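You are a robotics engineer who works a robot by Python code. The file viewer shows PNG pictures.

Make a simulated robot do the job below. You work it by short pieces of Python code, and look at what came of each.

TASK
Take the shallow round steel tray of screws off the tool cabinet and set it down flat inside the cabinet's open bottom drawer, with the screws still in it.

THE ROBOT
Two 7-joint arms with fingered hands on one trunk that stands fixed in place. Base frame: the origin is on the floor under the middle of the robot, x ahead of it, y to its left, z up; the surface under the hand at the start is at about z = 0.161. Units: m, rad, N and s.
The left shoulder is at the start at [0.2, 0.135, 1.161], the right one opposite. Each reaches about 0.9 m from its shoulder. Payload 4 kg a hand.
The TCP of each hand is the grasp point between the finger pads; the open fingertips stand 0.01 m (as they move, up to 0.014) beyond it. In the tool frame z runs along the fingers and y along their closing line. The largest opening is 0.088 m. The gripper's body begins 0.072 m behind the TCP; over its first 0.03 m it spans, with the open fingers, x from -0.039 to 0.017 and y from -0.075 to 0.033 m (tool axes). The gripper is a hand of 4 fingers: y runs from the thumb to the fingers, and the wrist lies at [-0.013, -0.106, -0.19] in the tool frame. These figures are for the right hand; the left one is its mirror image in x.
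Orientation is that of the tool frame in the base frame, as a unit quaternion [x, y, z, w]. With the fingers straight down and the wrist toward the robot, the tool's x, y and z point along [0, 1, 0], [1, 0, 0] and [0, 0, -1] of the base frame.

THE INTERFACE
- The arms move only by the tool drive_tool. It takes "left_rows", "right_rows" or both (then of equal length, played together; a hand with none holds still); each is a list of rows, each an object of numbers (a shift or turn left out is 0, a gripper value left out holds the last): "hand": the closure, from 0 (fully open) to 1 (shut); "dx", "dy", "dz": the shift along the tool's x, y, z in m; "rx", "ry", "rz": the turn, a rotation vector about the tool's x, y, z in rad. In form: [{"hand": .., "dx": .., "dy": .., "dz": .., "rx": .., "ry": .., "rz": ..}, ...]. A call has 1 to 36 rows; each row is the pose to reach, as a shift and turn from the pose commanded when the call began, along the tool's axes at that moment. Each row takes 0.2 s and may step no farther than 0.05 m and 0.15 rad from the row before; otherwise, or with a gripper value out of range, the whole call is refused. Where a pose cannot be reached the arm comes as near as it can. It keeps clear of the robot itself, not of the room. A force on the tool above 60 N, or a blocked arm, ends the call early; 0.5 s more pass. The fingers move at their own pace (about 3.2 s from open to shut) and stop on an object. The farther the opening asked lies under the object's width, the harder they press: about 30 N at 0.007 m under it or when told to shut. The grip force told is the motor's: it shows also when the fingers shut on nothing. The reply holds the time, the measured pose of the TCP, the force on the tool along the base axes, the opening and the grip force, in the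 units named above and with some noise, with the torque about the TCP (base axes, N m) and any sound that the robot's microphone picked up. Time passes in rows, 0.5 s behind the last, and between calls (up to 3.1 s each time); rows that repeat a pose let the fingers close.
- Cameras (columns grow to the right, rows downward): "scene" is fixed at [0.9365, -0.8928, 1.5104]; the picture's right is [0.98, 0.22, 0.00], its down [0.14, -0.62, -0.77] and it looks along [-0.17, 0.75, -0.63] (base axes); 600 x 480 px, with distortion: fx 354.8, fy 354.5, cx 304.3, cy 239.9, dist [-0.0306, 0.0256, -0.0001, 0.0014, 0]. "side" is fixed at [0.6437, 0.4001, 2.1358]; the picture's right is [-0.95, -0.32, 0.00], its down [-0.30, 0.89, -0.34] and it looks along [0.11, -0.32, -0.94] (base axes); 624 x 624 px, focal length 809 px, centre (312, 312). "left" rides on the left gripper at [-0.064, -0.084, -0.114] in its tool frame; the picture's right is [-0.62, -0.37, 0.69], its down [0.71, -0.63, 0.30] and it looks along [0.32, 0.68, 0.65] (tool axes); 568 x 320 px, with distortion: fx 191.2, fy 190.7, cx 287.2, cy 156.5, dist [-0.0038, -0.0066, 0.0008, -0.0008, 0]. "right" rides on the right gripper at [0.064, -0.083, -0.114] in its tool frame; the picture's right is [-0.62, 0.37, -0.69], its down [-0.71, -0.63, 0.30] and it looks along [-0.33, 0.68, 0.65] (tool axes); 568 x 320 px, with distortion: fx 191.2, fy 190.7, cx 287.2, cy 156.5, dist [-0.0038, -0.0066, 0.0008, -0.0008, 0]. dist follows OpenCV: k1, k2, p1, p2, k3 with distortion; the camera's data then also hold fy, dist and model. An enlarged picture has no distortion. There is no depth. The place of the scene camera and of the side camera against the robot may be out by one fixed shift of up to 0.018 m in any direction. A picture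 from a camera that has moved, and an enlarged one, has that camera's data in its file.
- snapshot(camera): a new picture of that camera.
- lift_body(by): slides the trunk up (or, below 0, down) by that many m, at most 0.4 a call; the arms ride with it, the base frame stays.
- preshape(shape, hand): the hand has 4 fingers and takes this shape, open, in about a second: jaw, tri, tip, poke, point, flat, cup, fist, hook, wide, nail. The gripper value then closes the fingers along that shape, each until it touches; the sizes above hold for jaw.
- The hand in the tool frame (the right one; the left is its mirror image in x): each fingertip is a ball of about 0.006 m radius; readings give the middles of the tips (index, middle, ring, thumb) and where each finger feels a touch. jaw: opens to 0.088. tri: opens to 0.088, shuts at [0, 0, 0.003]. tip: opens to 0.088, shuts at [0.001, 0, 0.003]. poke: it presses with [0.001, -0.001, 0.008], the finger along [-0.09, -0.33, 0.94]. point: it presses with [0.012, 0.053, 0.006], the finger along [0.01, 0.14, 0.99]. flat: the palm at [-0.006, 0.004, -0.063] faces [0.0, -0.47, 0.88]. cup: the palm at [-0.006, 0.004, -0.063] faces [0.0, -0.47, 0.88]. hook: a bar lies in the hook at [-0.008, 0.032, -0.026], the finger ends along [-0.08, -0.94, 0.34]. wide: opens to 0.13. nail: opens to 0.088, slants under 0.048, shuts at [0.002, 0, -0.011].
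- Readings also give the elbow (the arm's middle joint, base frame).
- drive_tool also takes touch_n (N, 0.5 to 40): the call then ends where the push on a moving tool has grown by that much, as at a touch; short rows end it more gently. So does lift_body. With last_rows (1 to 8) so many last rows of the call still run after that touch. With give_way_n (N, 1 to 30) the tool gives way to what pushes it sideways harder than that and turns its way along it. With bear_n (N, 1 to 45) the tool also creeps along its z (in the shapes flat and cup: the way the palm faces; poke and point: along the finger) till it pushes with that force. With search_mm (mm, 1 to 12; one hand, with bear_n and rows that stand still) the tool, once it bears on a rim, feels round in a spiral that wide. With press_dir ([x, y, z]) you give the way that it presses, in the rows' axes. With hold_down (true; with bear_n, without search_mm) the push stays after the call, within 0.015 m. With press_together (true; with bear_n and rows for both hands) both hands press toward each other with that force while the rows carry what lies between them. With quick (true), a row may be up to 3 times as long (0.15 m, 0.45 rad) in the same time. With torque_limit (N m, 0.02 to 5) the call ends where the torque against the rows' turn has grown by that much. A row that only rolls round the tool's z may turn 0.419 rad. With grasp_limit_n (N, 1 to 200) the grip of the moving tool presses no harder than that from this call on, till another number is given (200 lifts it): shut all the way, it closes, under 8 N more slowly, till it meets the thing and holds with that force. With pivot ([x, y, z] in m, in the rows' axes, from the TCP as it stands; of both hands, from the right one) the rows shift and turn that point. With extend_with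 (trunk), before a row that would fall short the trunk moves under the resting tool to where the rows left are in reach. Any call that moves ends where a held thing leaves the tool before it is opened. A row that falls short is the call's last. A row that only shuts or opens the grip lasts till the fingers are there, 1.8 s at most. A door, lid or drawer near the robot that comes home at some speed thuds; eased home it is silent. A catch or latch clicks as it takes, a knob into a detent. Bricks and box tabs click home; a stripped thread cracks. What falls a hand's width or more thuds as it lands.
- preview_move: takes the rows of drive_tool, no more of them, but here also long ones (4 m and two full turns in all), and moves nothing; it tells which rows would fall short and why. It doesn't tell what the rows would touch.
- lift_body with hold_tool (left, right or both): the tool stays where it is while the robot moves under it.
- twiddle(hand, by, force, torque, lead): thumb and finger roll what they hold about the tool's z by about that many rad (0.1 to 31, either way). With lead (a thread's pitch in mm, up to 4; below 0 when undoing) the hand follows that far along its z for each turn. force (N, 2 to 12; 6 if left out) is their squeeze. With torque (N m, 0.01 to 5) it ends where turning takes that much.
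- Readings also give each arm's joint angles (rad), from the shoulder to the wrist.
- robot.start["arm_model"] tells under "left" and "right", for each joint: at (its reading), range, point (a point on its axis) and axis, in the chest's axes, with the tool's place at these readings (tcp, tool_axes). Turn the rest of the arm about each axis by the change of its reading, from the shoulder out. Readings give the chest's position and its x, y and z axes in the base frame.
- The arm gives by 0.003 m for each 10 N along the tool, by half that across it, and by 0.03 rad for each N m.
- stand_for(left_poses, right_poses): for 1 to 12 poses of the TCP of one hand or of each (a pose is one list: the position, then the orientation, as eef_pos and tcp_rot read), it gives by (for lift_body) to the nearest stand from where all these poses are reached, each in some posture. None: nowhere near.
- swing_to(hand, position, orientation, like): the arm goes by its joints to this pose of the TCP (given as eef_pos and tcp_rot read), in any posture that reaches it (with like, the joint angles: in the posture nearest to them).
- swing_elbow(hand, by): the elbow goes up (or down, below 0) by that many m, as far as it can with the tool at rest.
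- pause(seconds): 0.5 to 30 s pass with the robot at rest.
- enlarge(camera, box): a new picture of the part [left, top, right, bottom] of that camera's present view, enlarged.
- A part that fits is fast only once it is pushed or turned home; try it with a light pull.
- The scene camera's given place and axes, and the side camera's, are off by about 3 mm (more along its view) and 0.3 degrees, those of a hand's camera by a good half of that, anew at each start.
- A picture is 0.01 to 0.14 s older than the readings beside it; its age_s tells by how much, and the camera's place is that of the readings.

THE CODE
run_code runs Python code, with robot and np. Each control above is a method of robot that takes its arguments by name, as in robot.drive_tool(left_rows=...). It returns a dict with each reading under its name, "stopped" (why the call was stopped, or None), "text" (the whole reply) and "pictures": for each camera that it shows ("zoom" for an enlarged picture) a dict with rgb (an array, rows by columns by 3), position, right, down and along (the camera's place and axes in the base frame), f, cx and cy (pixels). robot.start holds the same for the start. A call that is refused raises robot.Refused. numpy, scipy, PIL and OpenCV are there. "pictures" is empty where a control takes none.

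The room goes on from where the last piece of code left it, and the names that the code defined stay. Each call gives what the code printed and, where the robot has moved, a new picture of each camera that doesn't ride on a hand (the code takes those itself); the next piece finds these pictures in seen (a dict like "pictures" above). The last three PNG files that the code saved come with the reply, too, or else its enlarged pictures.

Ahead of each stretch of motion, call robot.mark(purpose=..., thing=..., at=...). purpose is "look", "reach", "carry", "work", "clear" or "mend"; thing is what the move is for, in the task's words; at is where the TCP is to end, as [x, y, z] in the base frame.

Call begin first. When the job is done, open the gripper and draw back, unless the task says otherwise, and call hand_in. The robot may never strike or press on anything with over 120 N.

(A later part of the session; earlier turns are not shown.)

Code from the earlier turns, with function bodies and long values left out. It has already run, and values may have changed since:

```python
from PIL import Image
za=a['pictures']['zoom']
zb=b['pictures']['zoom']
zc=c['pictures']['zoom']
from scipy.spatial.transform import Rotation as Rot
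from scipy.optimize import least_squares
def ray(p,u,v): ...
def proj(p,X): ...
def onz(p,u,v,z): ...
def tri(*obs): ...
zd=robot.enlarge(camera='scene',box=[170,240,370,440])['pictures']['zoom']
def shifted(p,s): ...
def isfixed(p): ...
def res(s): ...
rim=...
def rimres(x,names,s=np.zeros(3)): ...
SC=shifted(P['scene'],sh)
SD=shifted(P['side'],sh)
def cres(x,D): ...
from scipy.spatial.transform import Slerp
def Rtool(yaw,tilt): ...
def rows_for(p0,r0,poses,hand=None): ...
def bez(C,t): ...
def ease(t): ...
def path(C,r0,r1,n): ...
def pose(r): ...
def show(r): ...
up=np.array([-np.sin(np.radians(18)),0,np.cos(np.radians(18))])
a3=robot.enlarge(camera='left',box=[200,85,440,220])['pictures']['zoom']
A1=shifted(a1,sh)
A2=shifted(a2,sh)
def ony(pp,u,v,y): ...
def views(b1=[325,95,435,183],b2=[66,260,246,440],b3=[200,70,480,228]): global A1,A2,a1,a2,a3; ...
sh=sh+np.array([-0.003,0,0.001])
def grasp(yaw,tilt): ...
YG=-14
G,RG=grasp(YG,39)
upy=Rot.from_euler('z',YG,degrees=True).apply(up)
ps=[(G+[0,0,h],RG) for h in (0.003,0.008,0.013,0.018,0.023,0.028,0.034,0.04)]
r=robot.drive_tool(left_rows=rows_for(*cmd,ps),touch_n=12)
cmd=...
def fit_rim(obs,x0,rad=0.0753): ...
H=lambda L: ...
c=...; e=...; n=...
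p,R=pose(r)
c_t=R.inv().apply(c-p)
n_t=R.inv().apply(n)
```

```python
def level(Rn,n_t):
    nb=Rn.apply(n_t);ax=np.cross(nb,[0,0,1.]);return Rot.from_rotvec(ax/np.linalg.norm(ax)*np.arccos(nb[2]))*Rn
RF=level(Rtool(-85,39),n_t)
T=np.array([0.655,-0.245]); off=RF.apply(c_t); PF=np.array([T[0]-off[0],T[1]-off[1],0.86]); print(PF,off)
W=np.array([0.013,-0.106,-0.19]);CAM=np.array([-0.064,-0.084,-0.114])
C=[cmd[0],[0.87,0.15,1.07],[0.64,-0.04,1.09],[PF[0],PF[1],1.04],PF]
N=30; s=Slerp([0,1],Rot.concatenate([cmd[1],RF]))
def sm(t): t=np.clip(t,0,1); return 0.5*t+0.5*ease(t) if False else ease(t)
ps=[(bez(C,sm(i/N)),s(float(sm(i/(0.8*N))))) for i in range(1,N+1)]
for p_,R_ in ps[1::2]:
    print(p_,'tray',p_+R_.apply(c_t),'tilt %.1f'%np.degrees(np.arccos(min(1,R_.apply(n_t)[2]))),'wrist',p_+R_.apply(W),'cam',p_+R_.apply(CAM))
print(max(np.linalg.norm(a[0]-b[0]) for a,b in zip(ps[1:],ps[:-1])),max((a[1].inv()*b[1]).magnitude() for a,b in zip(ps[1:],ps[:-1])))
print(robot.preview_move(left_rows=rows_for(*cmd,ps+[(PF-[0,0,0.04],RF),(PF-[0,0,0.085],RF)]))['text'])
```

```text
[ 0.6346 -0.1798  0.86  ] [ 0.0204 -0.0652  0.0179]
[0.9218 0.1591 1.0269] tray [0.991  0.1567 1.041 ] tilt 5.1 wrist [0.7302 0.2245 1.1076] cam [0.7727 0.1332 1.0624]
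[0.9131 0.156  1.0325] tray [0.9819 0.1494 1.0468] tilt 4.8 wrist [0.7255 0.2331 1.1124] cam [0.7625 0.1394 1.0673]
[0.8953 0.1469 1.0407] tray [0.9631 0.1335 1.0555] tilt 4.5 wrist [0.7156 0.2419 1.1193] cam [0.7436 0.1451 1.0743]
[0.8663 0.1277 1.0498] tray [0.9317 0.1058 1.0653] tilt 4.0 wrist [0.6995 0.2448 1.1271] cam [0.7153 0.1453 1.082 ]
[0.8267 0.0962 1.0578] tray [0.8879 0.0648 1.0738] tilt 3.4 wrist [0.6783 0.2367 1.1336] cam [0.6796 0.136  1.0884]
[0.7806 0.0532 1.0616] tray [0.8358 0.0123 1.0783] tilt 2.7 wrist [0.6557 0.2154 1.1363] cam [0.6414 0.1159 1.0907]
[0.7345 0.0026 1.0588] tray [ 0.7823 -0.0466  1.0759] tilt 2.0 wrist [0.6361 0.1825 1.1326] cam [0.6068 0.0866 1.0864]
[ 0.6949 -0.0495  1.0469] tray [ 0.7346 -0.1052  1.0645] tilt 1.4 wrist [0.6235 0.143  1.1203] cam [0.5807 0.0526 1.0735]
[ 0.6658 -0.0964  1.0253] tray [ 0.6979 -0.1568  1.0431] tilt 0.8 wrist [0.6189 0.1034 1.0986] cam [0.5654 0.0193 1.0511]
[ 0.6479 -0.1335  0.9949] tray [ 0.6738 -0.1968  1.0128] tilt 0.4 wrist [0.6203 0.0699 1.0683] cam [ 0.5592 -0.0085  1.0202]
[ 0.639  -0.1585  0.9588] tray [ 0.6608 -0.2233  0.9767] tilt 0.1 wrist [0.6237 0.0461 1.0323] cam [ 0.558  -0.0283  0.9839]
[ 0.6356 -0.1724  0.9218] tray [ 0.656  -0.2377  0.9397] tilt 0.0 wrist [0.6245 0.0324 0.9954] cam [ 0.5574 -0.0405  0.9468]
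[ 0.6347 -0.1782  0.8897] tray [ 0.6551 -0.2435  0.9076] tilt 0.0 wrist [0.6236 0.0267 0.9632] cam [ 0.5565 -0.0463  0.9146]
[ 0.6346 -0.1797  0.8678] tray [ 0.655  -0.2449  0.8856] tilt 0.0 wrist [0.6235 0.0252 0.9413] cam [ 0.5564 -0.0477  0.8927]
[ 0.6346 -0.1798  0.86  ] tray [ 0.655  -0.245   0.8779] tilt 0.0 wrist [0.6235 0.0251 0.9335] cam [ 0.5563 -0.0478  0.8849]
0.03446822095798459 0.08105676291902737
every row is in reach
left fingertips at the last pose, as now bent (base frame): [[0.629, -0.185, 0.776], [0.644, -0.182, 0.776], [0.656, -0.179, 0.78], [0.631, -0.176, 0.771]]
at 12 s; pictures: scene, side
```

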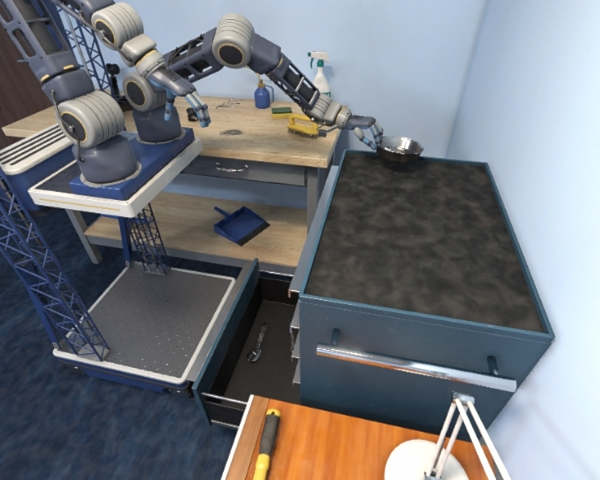

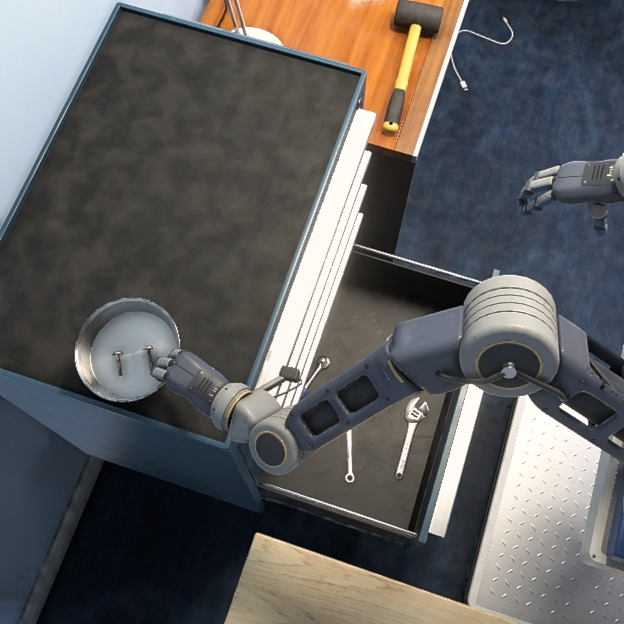

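```python
PF=PF+[0.008,0,0]
C=[cmd[0],[0.87,0.15,1.07],[0.645,-0.04,1.09],[PF[0],PF[1],1.04],PF]
ps=[(bez(C,sm(i/N)),s(float(sm(i/(0.8*N))))) for i in range(1,N+1)]
robot.mark(purpose='carry',thing='steel tray of screws',at=[float(PF[0]),float(PF[1]),0.187])
r=robot.drive_tool(left_rows=rows_for(*cmd,ps)); show(r)
if r['stopped'] is None: cmd=ps[-1]
def boxat(cam,X,w,h):
    u,v=proj(cam,X)[0]; return [int(u-w/2),int(v-h/2),int(u+w/2),int(v+h/2)]
p,R=pose(r);X=p+R.apply(c_t)
views(boxat(SC,X,120,96),boxat(SD,X,160,160))
```

```text
stopped None
time_s 17.9
left_eef_pos [0.6392, -0.1807, 0.8618]
left_tcp_rot [0.935, 0.028, 0.054, 0.351]
left_wrist_force [0.7, -0.1, -3.0]
left_moment [0.19, 0.05, -0.02]
left_finger_gap 0.0
left_grasp_force 29.3
left_shape jaw
left_fingertips [[-0.0049, 0.0041, 0.003], [0.0098, 0.0033, 0.0037], [0.0238, 0.0044, -0.0008], [-0.0001, -0.0062, 0.0016]]
left_touch [[-0.0066, 0.0023, 0.0026], [0.01, 0.0008, 0.0024], [0.0242, 0.002, -0.002], [-0.0005, -0.0028, 0.0017]]
left_joint angles [-0.532, 1.281, -0.347, 1.744, 2.103, 1.587, -2.943]
left_elbow [0.5134, -0.0351, 1.2328]
right_eef_pos [0.4809, -0.1452, 1.1837]
left joints allow a turn about the tool's z of [0.175, -1.222]
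trunk travel left (down, up) [-0.616, 0.154]
chest position [0.2016, 0.0001, 1.1604]
at 18 s; pictures: scene, side, a1.png, a2.png, a3.png
```

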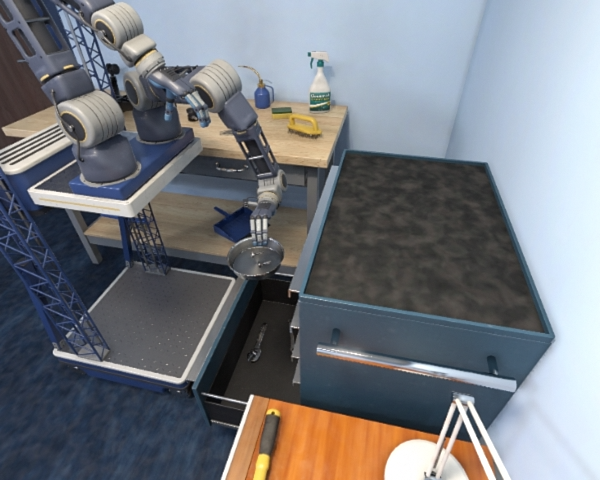

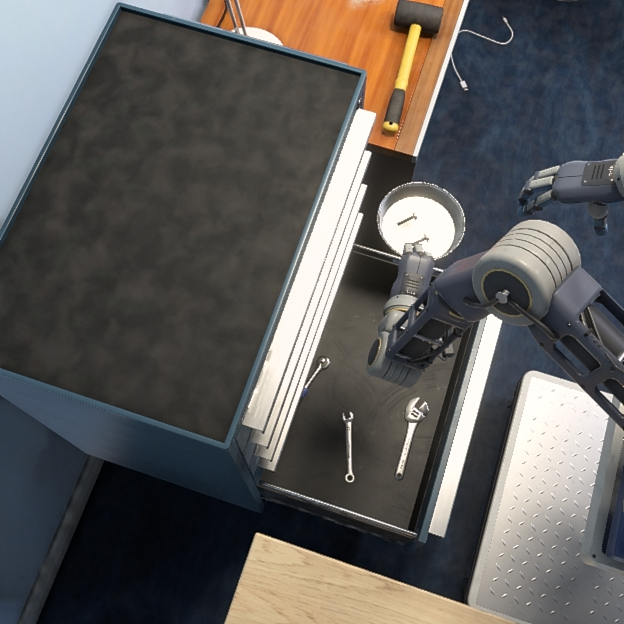

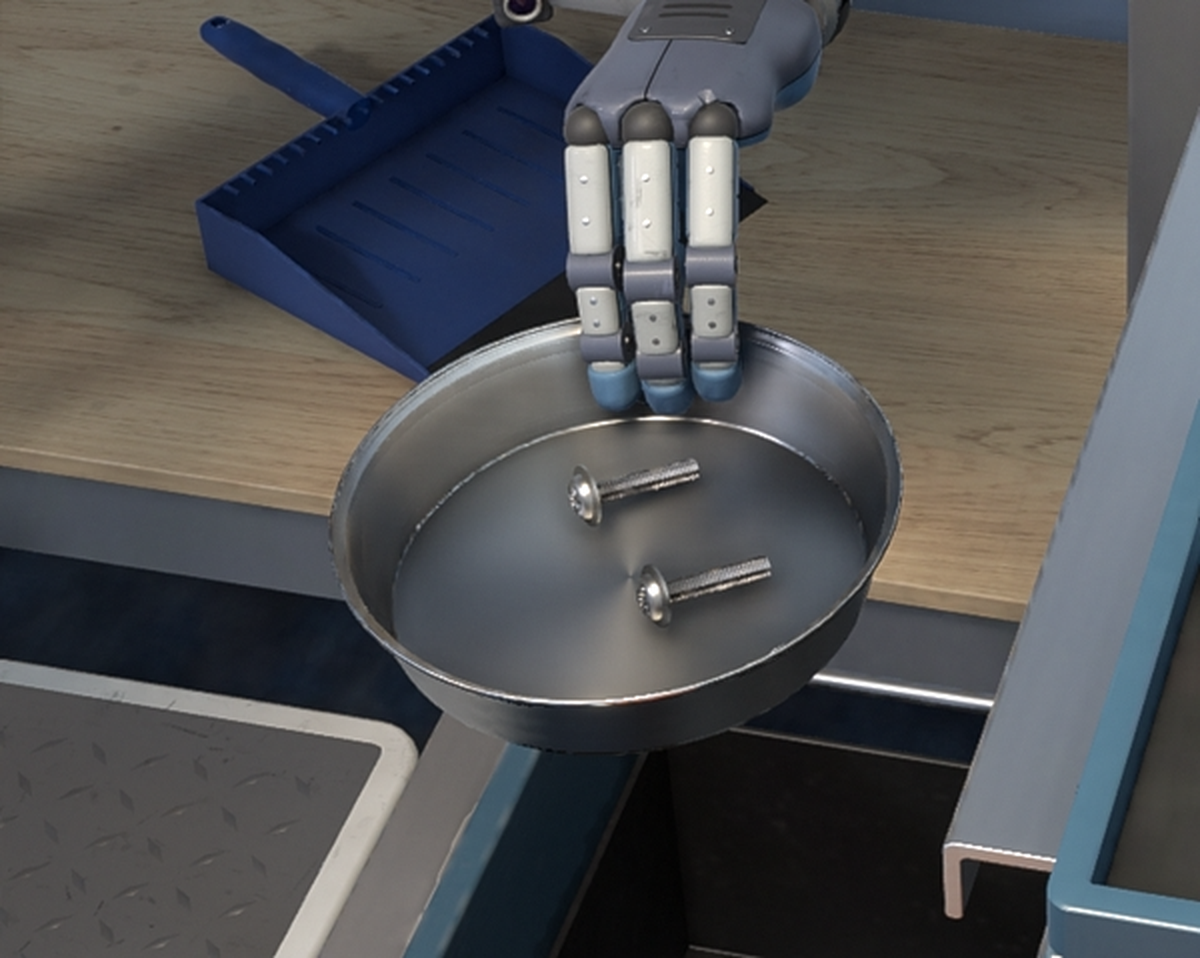

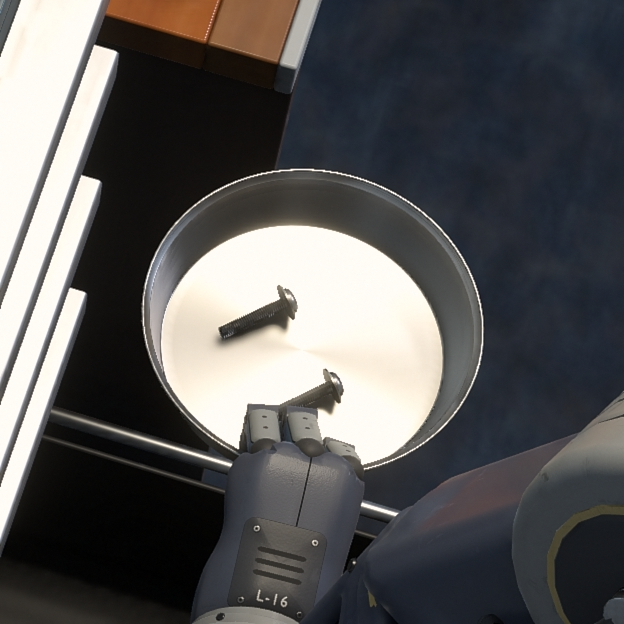

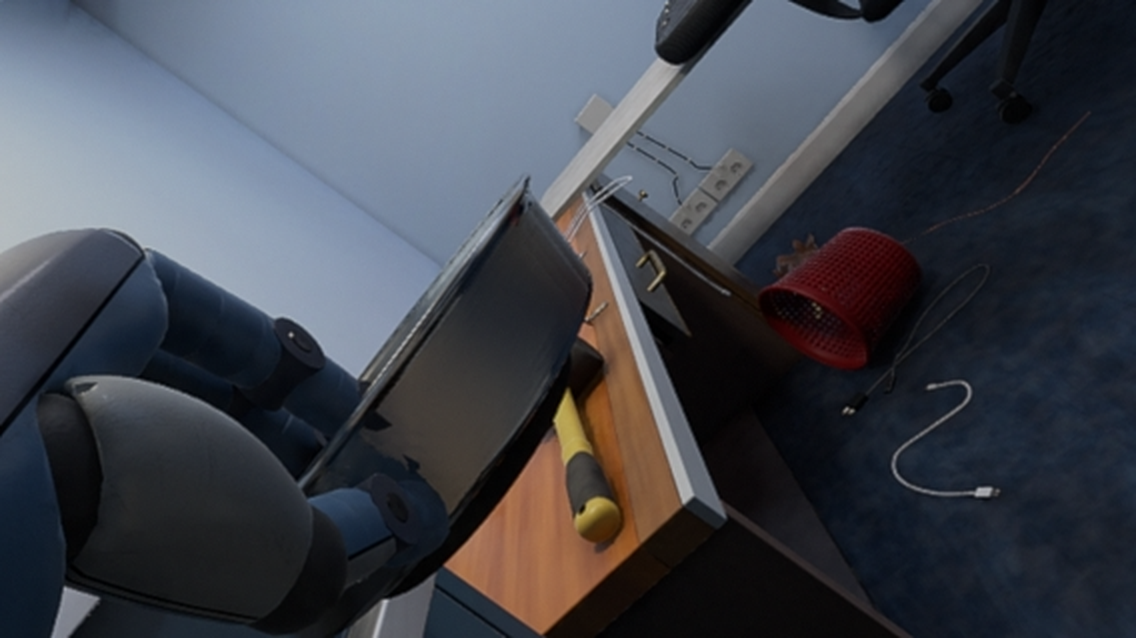

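```python
c,n,e=fit_rim([(A1,H([(570,318),(480,345),(400,400),(345,470),(329,540),(355,615),(420,672),(500,699),(590,706),(700,689),(790,647),(870,572),(903,485),(880,410),(820,355),(750,323)])),
 (A2,[(295,168),(370,180),(440,230),(483,325),(465,400),(420,447),(370,469),(230,452),(170,395),(142,310),(165,235),(225,185)])],[0.66,-0.24,0.88])
print(c,n,np.degrees(np.arccos(n[2])),e)
p,R=pose(r); c_t=R.inv().apply(c-p); n_t=R.inv().apply(n); print(c_t,n_t)
print('wrist',p+R.apply(W),'cam',p+R.apply(CAM))
if np.degrees(np.arccos(n[2]))<8 and 0.6<c[0]<0.69:
    robot.mark(purpose='carry',thing='steel tray of screws',at=[float(PF[0]),float(PF[1]),0.187])
    r=robot.lift_body(by=-0.35); show(r)
    if r['stopped'] is None and r['left_wrist_force'][2]<-1.5:
        r=robot.lift_body(by=-0.26); show(r)
    p,R=pose(r);X=p+R.apply(c_t)
    views(boxat(SC,X+[-0.03,0.1,0.05],150,120),boxat(SD,X,140,140))
```

```text
[ 0.6575 -0.2451  0.8767] [-0.0238 -0.0384  0.999 ] 2.5923023097738804 0.0004013255200409157
[0.0136 0.0585 0.0331] [ 0.054   0.6866 -0.7251]
wrist [0.6277 0.0242 0.9352] cam [ 0.5607 -0.0489  0.8866]
stopped None
time_s 22.5
left_eef_pos [0.6397, -0.1791, 0.5111]
left_tcp_rot [0.935, 0.028, 0.055, 0.349]
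left_wrist_force [1.3, -0.1, -3.6]
left_moment [0.22, 0.04, 0.01]
left_finger_gap 0.0
left_grasp_force 29.8
left_shape jaw
left_fingertips [[-0.0049, 0.0041, 0.003], [0.0098, 0.0033, 0.0037], [0.0238, 0.0044, -0.0008], [0.0012, -0.0059, 0.0011]]
left_touch [[-0.006, 0.0023, 0.0021], [0.0099, 0.0005, 0.002], [0.024, 0.0009, -0.0016], [0.0019, -0.0039, 0.003]]
left_joint angles [-0.545, 1.283, -0.365, 1.745, 2.112, 1.599, -2.936]
left_elbow [0.5103, -0.0371, 0.8796]
right_eef_pos [0.4804, -0.1446, 0.8347]
trunk travel left (down, up) [-0.266, 0.504]
chest position [0.2006, -0.0003, 0.81]
stopped None
time_s 26.3
left_eef_pos [0.6383, -0.1792, 0.2515]
left_tcp_rot [0.935, 0.028, 0.054, 0.349]
left_wrist_force [-0.9, -0.2, -3.2]
left_moment [0.23, 0.1, 0.0]
left_finger_gap 0.0
left_grasp_force 30.2
left_shape jaw
left_fingertips [[-0.0049, 0.0041, 0.003], [0.0088, 0.0022, 0.0034], [0.0234, 0.0041, -0.0004], [-0.0007, -0.0061, 0.002]]
left_touch [[-0.0063, 0.0008, 0.0029], [0.0091, -0.0001, 0.0021], [0.0228, 0.001, -0.0026], [0.0003, -0.0043, 0.003]]
left_joint angles [-0.543, 1.285, -0.361, 1.745, 2.112, 1.597, -2.937]
left_elbow [0.5115, -0.0357, 0.6198]
right_eef_pos [0.4814, -0.1439, 0.5744]
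trunk travel left (down, up) [-0.006, 0.764]
chest position [0.1995, -0.0001, 0.5516]
at 26 s; pictures: scene, side, a1.png, a2.png, a3.png
```

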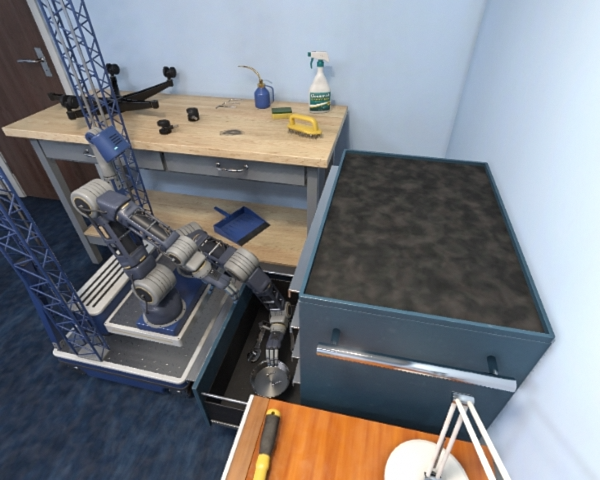

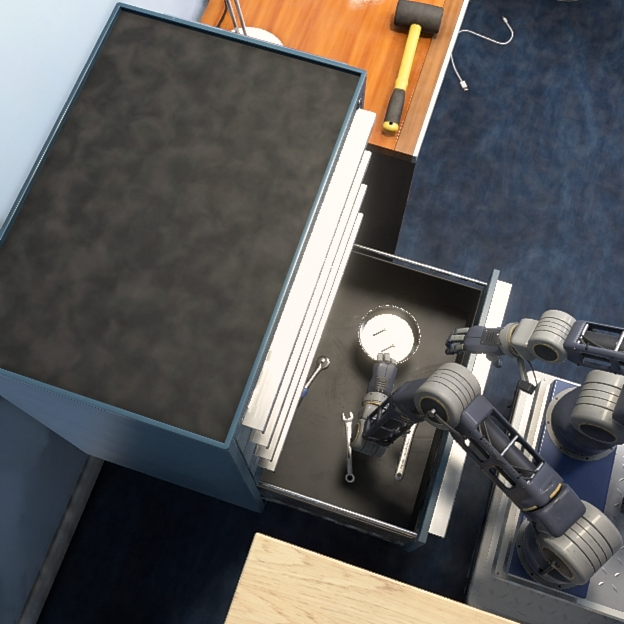

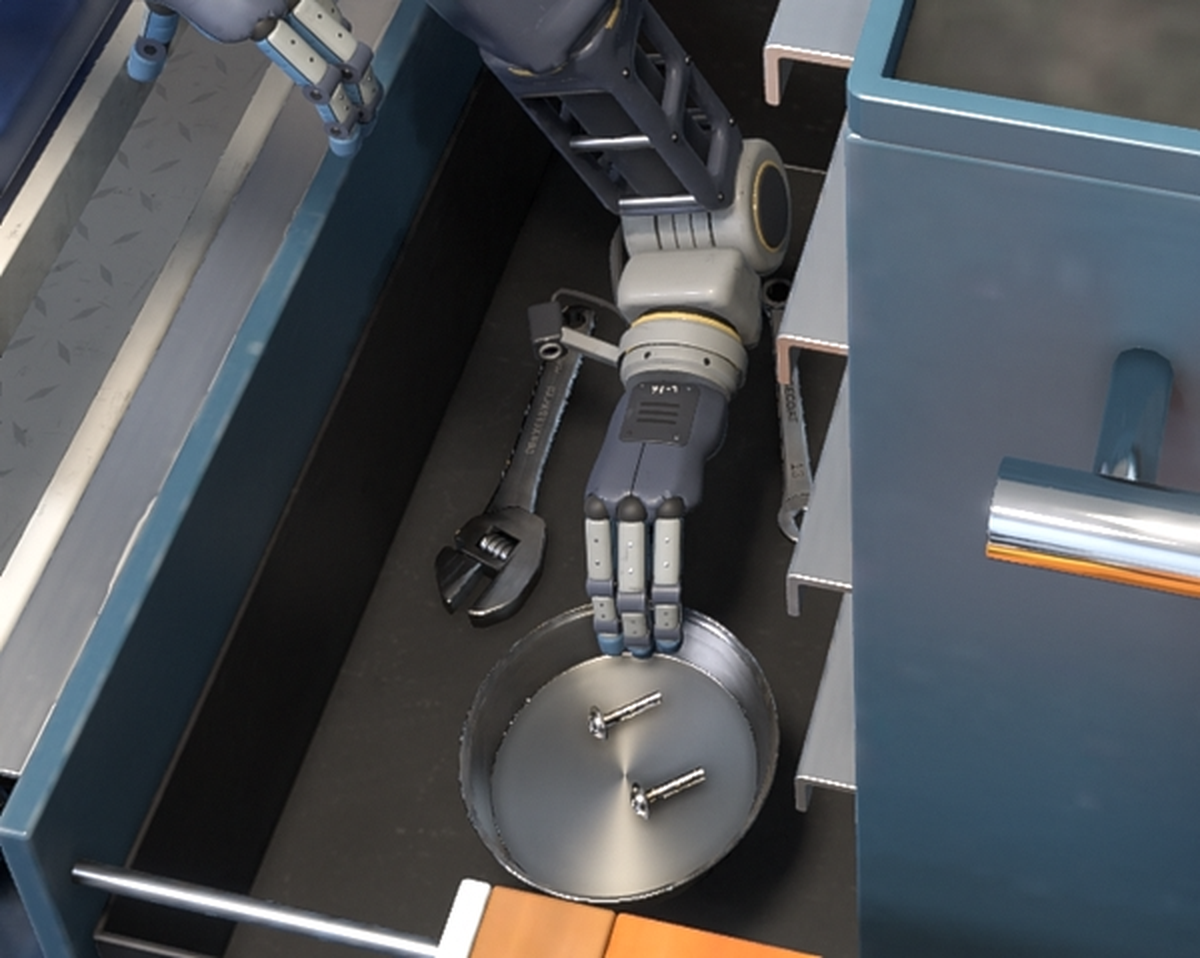

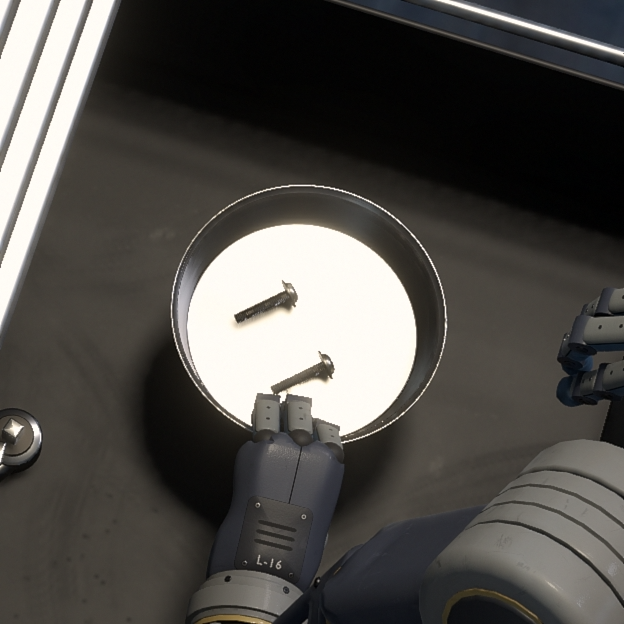

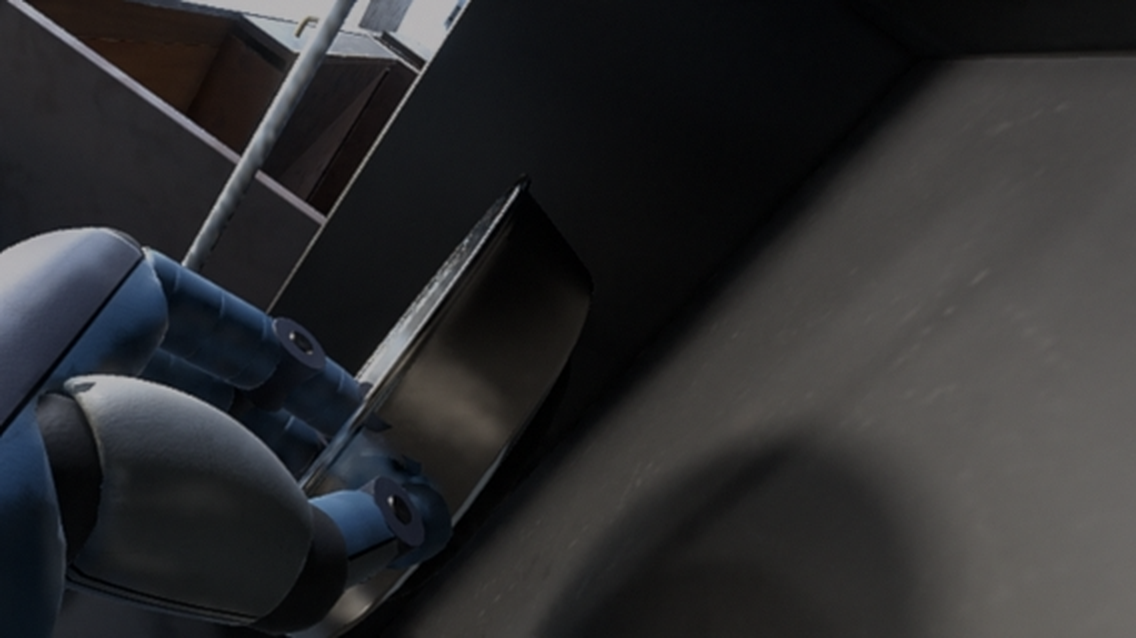

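```python
p,R=pose(r)
RL=level(R,n_t); s=Slerp([0,1],Rot.concatenate([R,RL]))
zs=list(np.linspace(p[2],0.195,13)[1:])+[0.192,0.189,0.1865,0.184,0.1815,0.179]
ps=[(np.array([p[0],p[1],z]),s(min(1,(i+1)/9))) for i,z in enumerate(zs)]
rw=rows_for(p,R,ps)
t=robot.preview_move(left_rows=rw)['text'];print(t)
if t.startswith('every row'):
    robot.mark(purpose='carry',thing='steel tray of screws',at=[float(p[0]),float(p[1]),0.187])
    r=robot.drive_tool(left_rows=rw,touch_n=3.0); show(r); print(r['text'][:200])
    p,R=pose(r);X=p+R.apply(c_t)
    views(boxat(SC,X+[-0.02,0.03,0.02],100,80),boxat(SD,X,140,140))
```

```text
every row is in reach
left fingertips at the last pose, as now bent (base frame): [[0.636, -0.185, 0.178], [0.65, -0.183, 0.179], [0.663, -0.18, 0.184], [0.64, -0.176, 0.172]]
stopped stopped in row 17 (left hand): the force on the tool changed by as much as was asked; the commanded pose now lies on the row's line, as far along as the tool got
time_s 30.3
left_eef_pos [0.6399, -0.1775, 0.1854]
left_tcp_rot [0.929, 0.032, 0.041, 0.368]
left_wrist_force [0.2, 0.4, -2.1]
left_moment [0.2, 0.07, -0.01]
left_finger_gap 0.0
left_grasp_force 30.0
left_shape jaw
left_fingertips [[-0.0049, 0.0041, 0.003], [0.0104, 0.0028, 0.0034], [0.0234, 0.0041, -0.0004], [0.0002, -0.0062, 0.001]]
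left_touch [[-0.0055, 0.0015, 0.0026], [0.0088, -0.0002, 0.0025], [0.0224, 0.0013, -0.0018], [0.0001, -0.0036, 0.0028]]
left_joint angles [-0.485, 1.471, -0.304, 1.573, 2.124, 1.606, -2.95]
left_elbow [0.5255, -0.0245, 0.5538]
right_eef_pos [0.4811, -0.144, 0.5724]
left joints allow a turn about the tool's z of [0.524, -1.222]
trunk travel left (down, up) [-0.006, 0.764]
chest position [0.1995, -0.0001, 0.5516]
time_s: 30.3
left_eef_pos: [0.6399, -0.1775, 0.1854]
left_tcp_rot: [0.929, 0.032, 0.041, 0.368]
left_wrist_force: [0.2, 0.4, -2.1]
left_moment: [0.2, 0.07, -0.01]
left_finger_gap: 0.0
left_grasp_force
at 30 s; pictures: scene, side, a1.png, a2.png, a3.png
```

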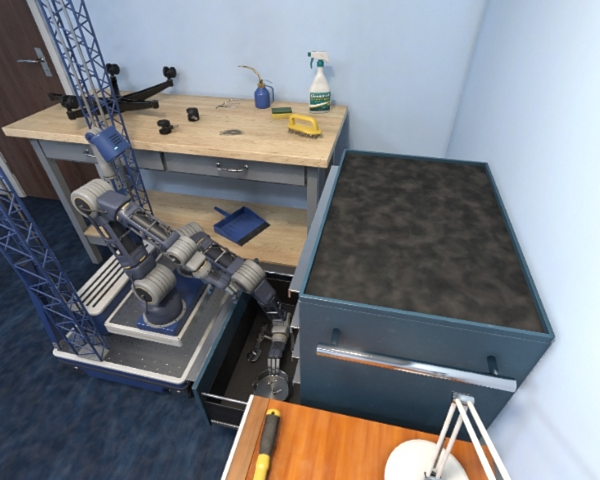

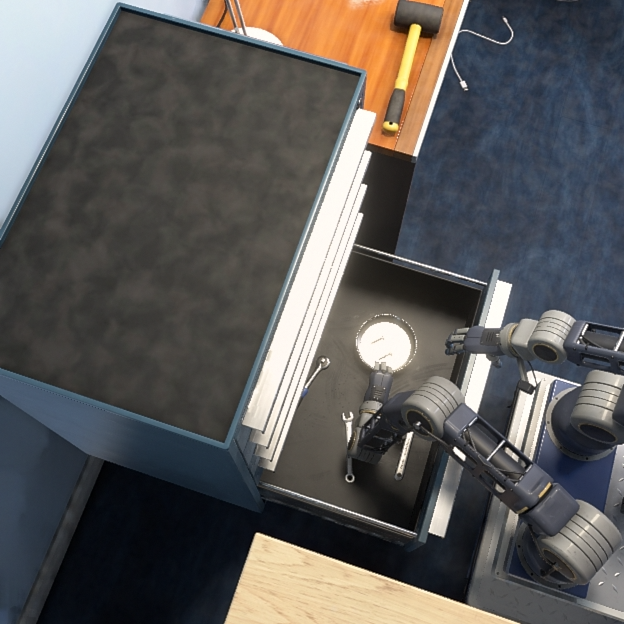

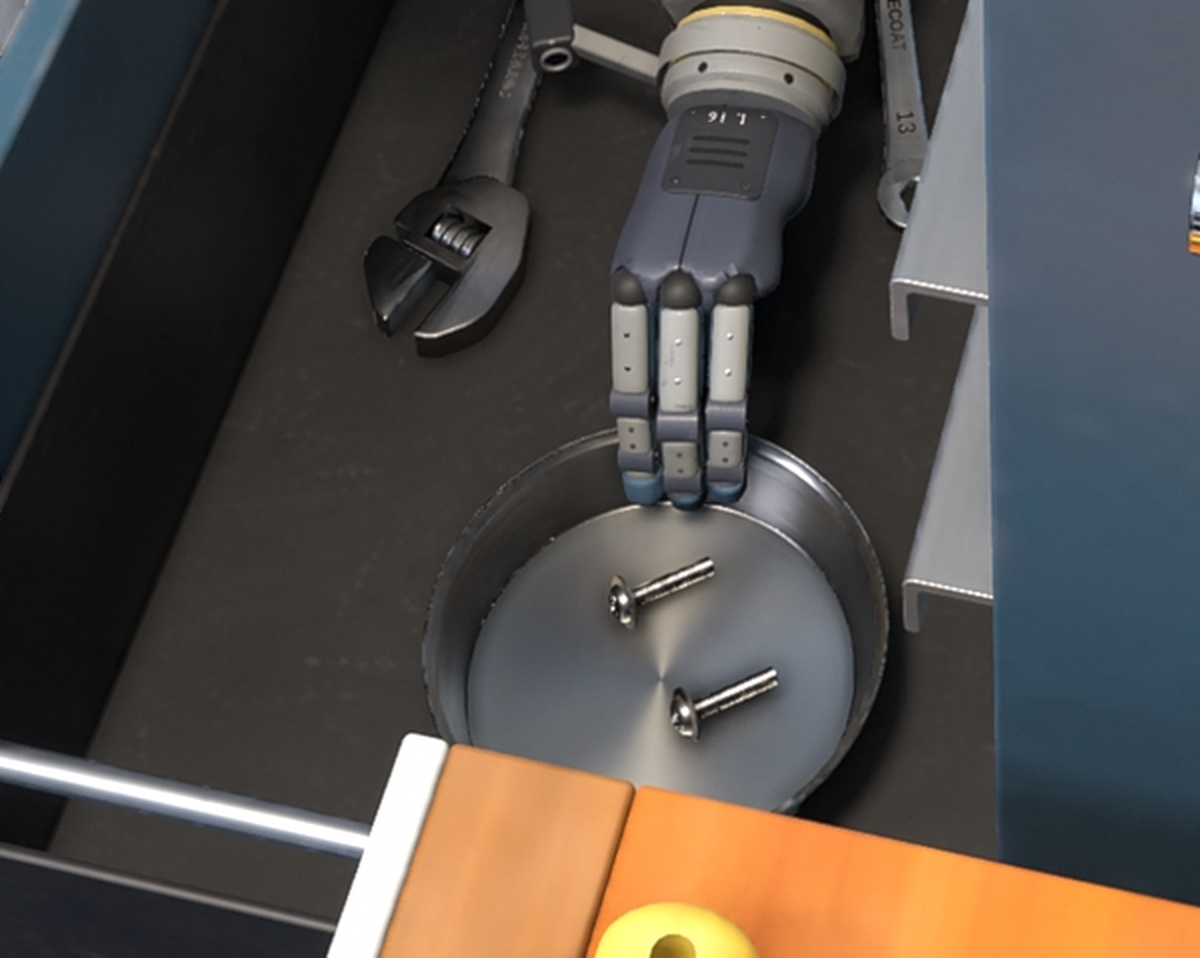

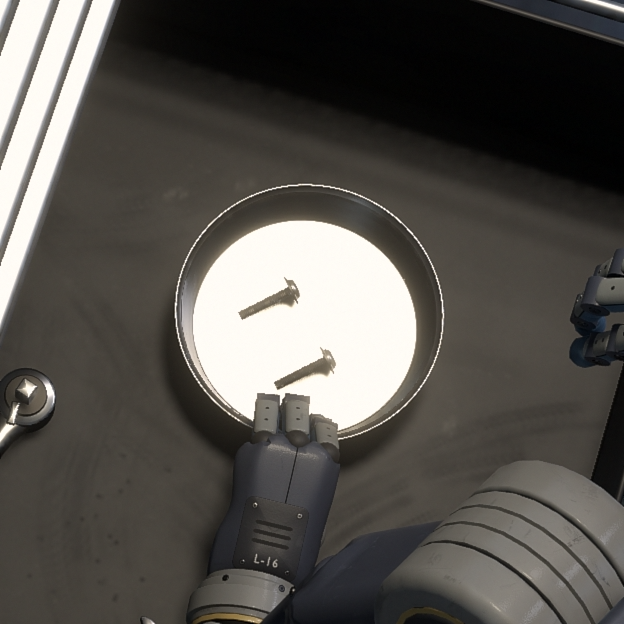

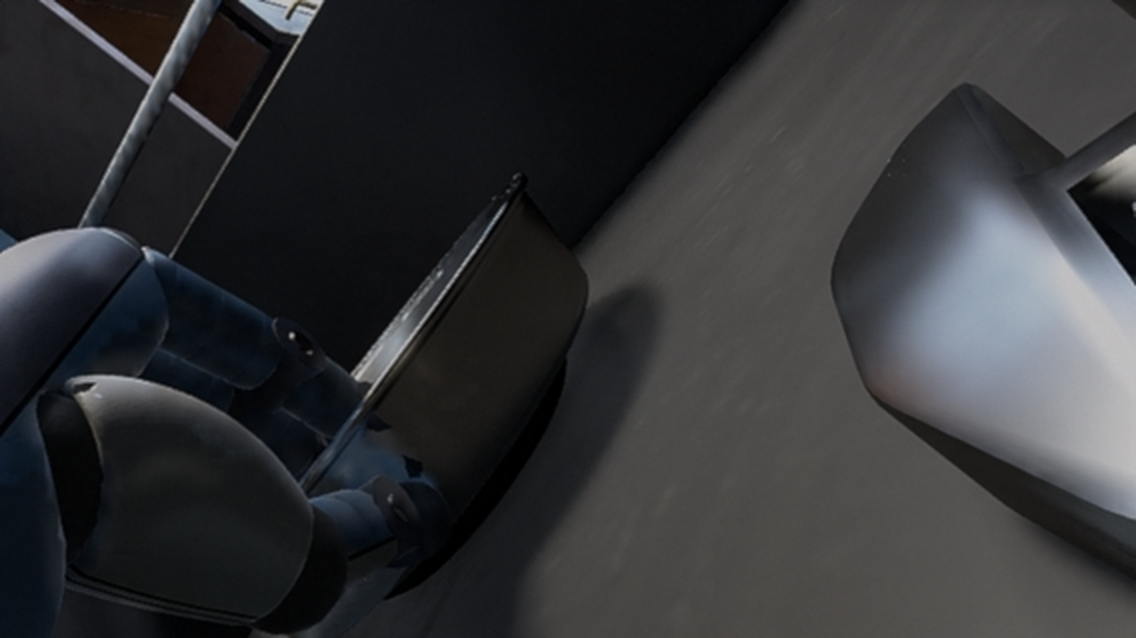

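```python
c,n,e=fit_rim([(A1,H([(610,430),(540,458),(470,520),(432,590),(423,660),(437,730),(800,803),(855,735),(888,630),(872,555),(825,482),(755,435)])),
 (A2,[(305,184),(370,201),(420,246),(443,315),(425,380),(385,421),(345,438),(245,425),(197,377),(175,305),(195,240),(245,197)])],[0.66,-0.24,0.2])
print(c,n,np.degrees(np.arccos(n[2])),e)
p,R=pose(r)
out=p-(p+R.apply(c_t)); out[2]=0; out/=np.linalg.norm(out)
E=p+out*0.02+[0,0,0.08]
ps=path([p,p+out*0.015+[0,0,0.045],E],R,R,6)
rw=rows_for(p,R,ps)
t=robot.preview_move(left_rows=rw)['text'];print(t)
if np.degrees(np.arccos(n[2]))<4 and c[2]<0.21 and t.startswith('every row'):
    robot.mark(purpose='clear',thing='steel tray of screws',at=[float(x) for x in E])
    r=robot.drive_tool(left_rows=[{'hand':0.75}]); show(r)
    if r['left_finger_gap']>0.015 and np.linalg.norm(r['left_wrist_force'])<3:
        r=robot.drive_tool(left_rows=rw); show(r)
    views(boxat(SC,X+[-0.02,0.03,0.02],100,80),boxat(SD,X,140,140),[250,130,568,310])
```

```text
[ 0.6583 -0.2437  0.1975] [-0.0169  0.0007  0.9999] 0.9695890598546603 0.0005153606438904725
every row is in reach
left fingertips at the last pose, as now bent (base frame): [[0.63, -0.165, 0.265], [0.645, -0.163, 0.265], [0.658, -0.161, 0.27], [0.635, -0.156, 0.26]]
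stopped None
time_s 32.0
left_eef_pos [0.6393, -0.1788, 0.1848]
left_tcp_rot [0.928, 0.032, 0.04, 0.37]
left_wrist_force [0.5, -1.1, 0.1]
left_mean force [0.0, 0.15, -0.28]
left_moment [-0.02, -0.01, -0.02]
left_finger_gap 0.0235
left_grasp_force 0.2
left_shape jaw
left_fingertips [[-0.0049, 0.0172, 0.0033], [0.0093, 0.0173, 0.0026], [0.023, 0.0165, 0.0001], [-0.0002, -0.0179, 0.002]]
left_joint angles [-0.483, 1.473, -0.302, 1.569, 2.124, 1.609, -2.95]
left_elbow [0.5239, -0.0211, 0.5504]
right_eef_pos [0.4811, -0.144, 0.5724]
left joints allow a turn about the tool's z of [0.524, -1.222]
trunk travel left (down, up) [-0.006, 0.764]
chest position [0.1995, -0.0001, 0.5516]
stopped None
time_s 33.4
left_eef_pos [0.6355, -0.1599, 0.2658]
left_tcp_rot [0.928, 0.033, 0.041, 0.369]
left_wrist_force [0.4, 0.6, 0.4]
left_moment [-0.01, 0.04, 0.03]
left_finger_gap 0.0235
left_grasp_force 0.0
left_shape jaw
left_fingertips [[-0.0049, 0.0172, 0.0033], [0.0093, 0.0173, 0.0026], [0.023, 0.0165, 0.0001], [-0.0002, -0.0179, 0.002]]
left_joint angles [-0.494, 1.26, -0.356, 1.784, 2.061, 1.653, -2.937]
left_elbow [0.5185, -0.0216, 0.6265]
right_eef_pos [0.481, -0.144, 0.5724]
left joints allow a turn about the tool's z of [0.349, -1.222]
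trunk travel left (down, up) [-0.006, 0.764]
chest position [0.2011, 0.0, 0.5492]
at 33 s; pictures: scene, side, a1.png, a2.png, a3.png
```

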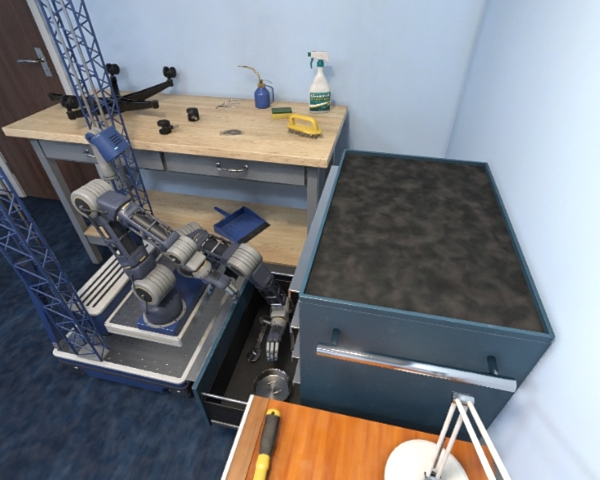

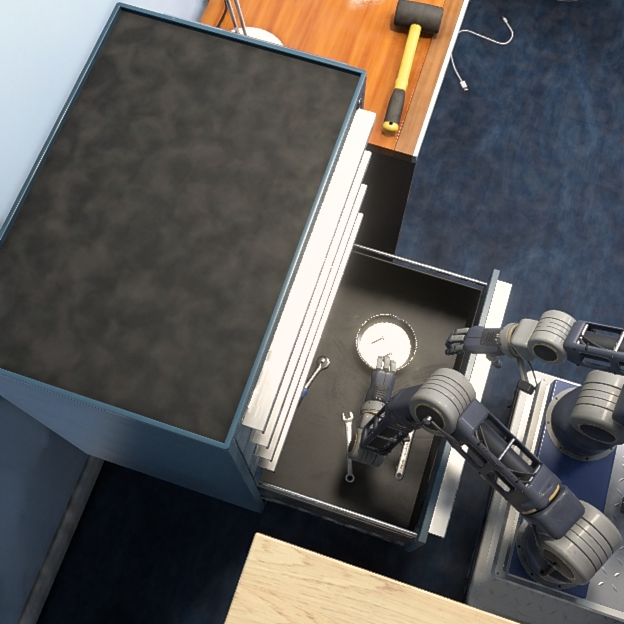

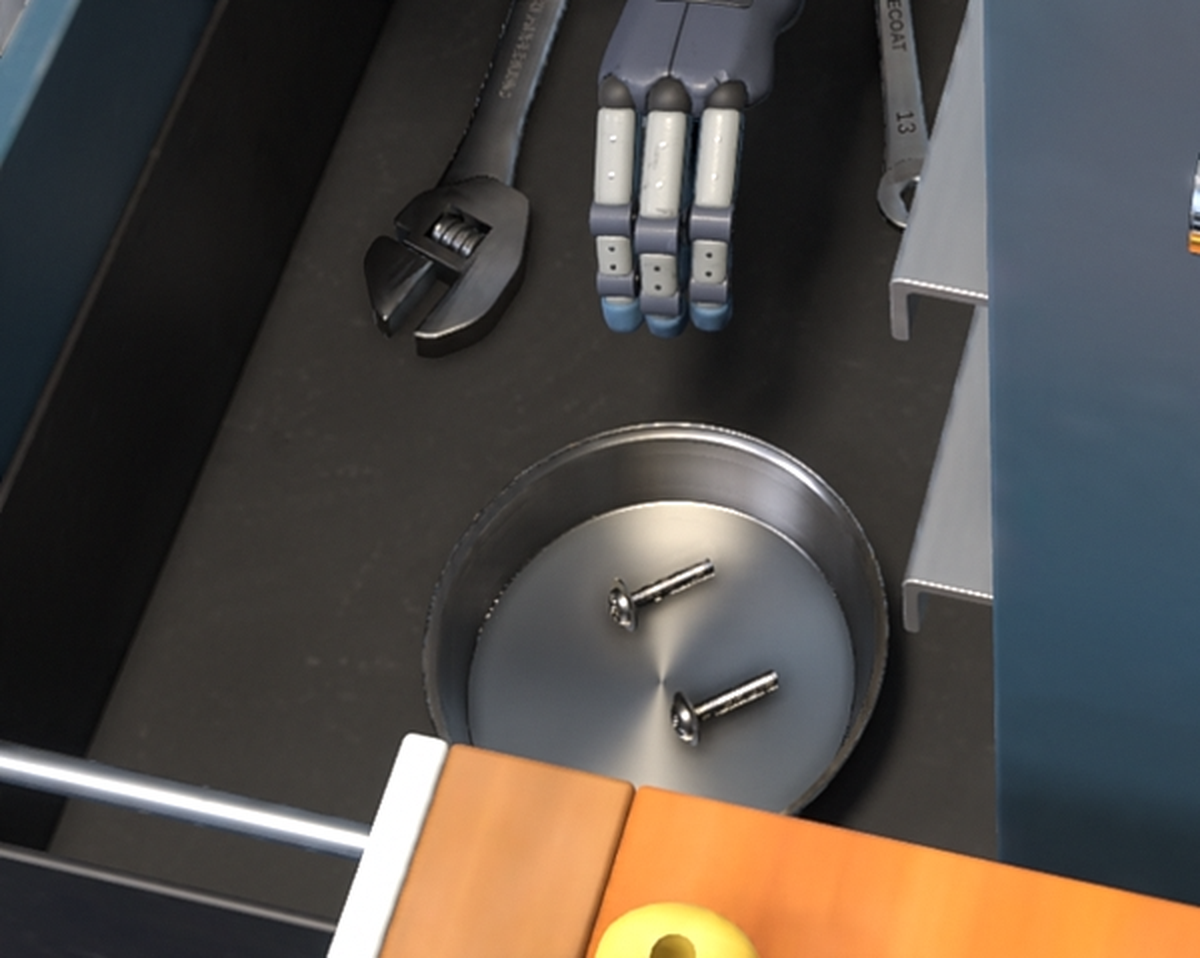

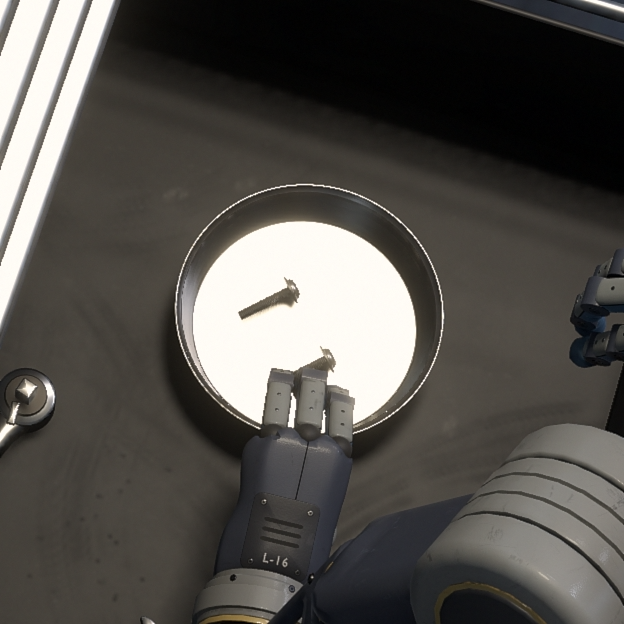

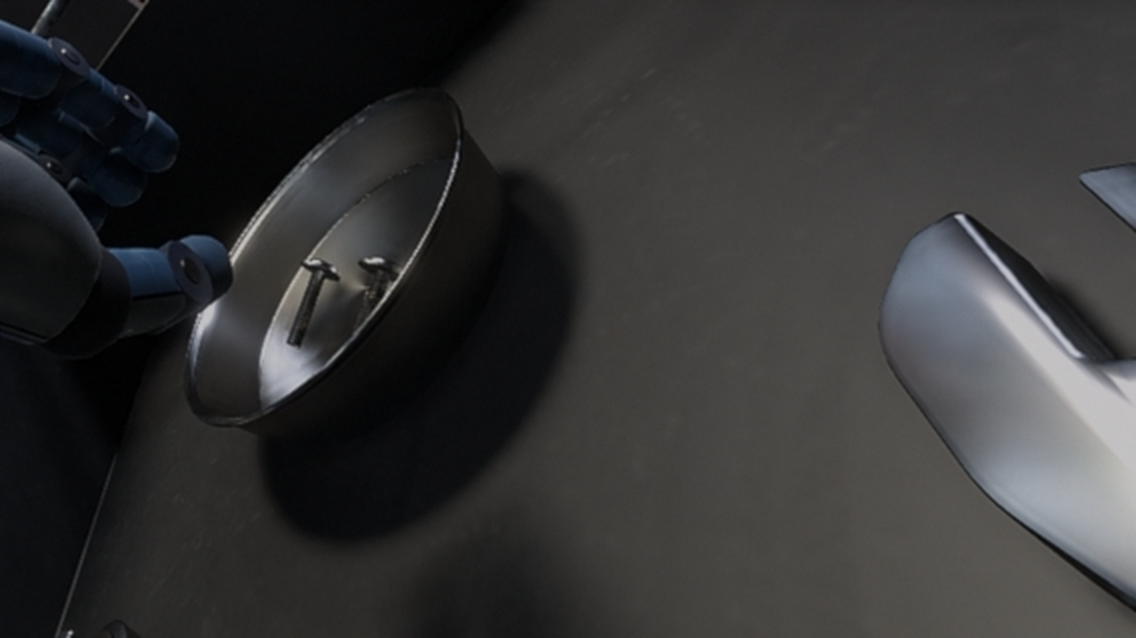

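```python
p,R=pose(r); E=np.array([0.635,-0.09,0.50])
ps=path([p,p+[0,0.015,0.13],E],R,R,12); rw=rows_for(p,R,ps,0.0)
t=robot.preview_move(left_rows=rw)['text'];print(t)
if t.startswith('every row'):
    robot.mark(purpose='clear',thing='steel tray of screws',at=[float(x) for x in E])
    r=robot.drive_tool(left_rows=rw); show(r)
    z1=robot.enlarge(camera='side',box=[230,230,550,550])['pictures']['zoom']
    z2=robot.enlarge(camera='scene',box=[170,240,370,440])['pictures']['zoom']
    Image.fromarray(np.hstack([zc['rgb'],z1['rgb']])).save('cmp1.png')
    Image.fromarray(np.hstack([zd['rgb'],z2['rgb']])).save('cmp2.png')
```

```text
every row is in reach
left fingertips at the last pose, as now bent (base frame): [[0.629, -0.105, 0.508], [0.643, -0.103, 0.509], [0.657, -0.1, 0.512], [0.633, -0.078, 0.485]]
stopped None
time_s 36.1
left_eef_pos [0.6341, -0.0876, 0.501]
left_tcp_rot [0.928, 0.033, 0.042, 0.369]
left_wrist_force [0.7, -0.2, 0.2]
left_moment [0.03, -0.01, -0.01]
left_finger_gap 0.0799
left_grasp_force 0.1
left_shape jaw
left_fingertips [[-0.005, 0.0482, 0.0019], [0.0099, 0.05, 0.0026], [0.0228, 0.0514, 0.0004], [-0.0002, -0.0509, 0.0021]]
left_joint angles [-0.483, 0.681, -0.569, 2.03, 1.766, 1.667, -2.642]
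left_elbow [0.4314, 0.0331, 0.8133]
right_eef_pos [0.4812, -0.144, 0.5724]
left joints allow a turn about the tool's z of [0.524, -2.094]
trunk travel left (down, up) [-0.006, 0.764]
chest position [0.1998, -0.0, 0.5517]
at 37 s; pictures: scene, side, cmp1.png, cmp2.png
```

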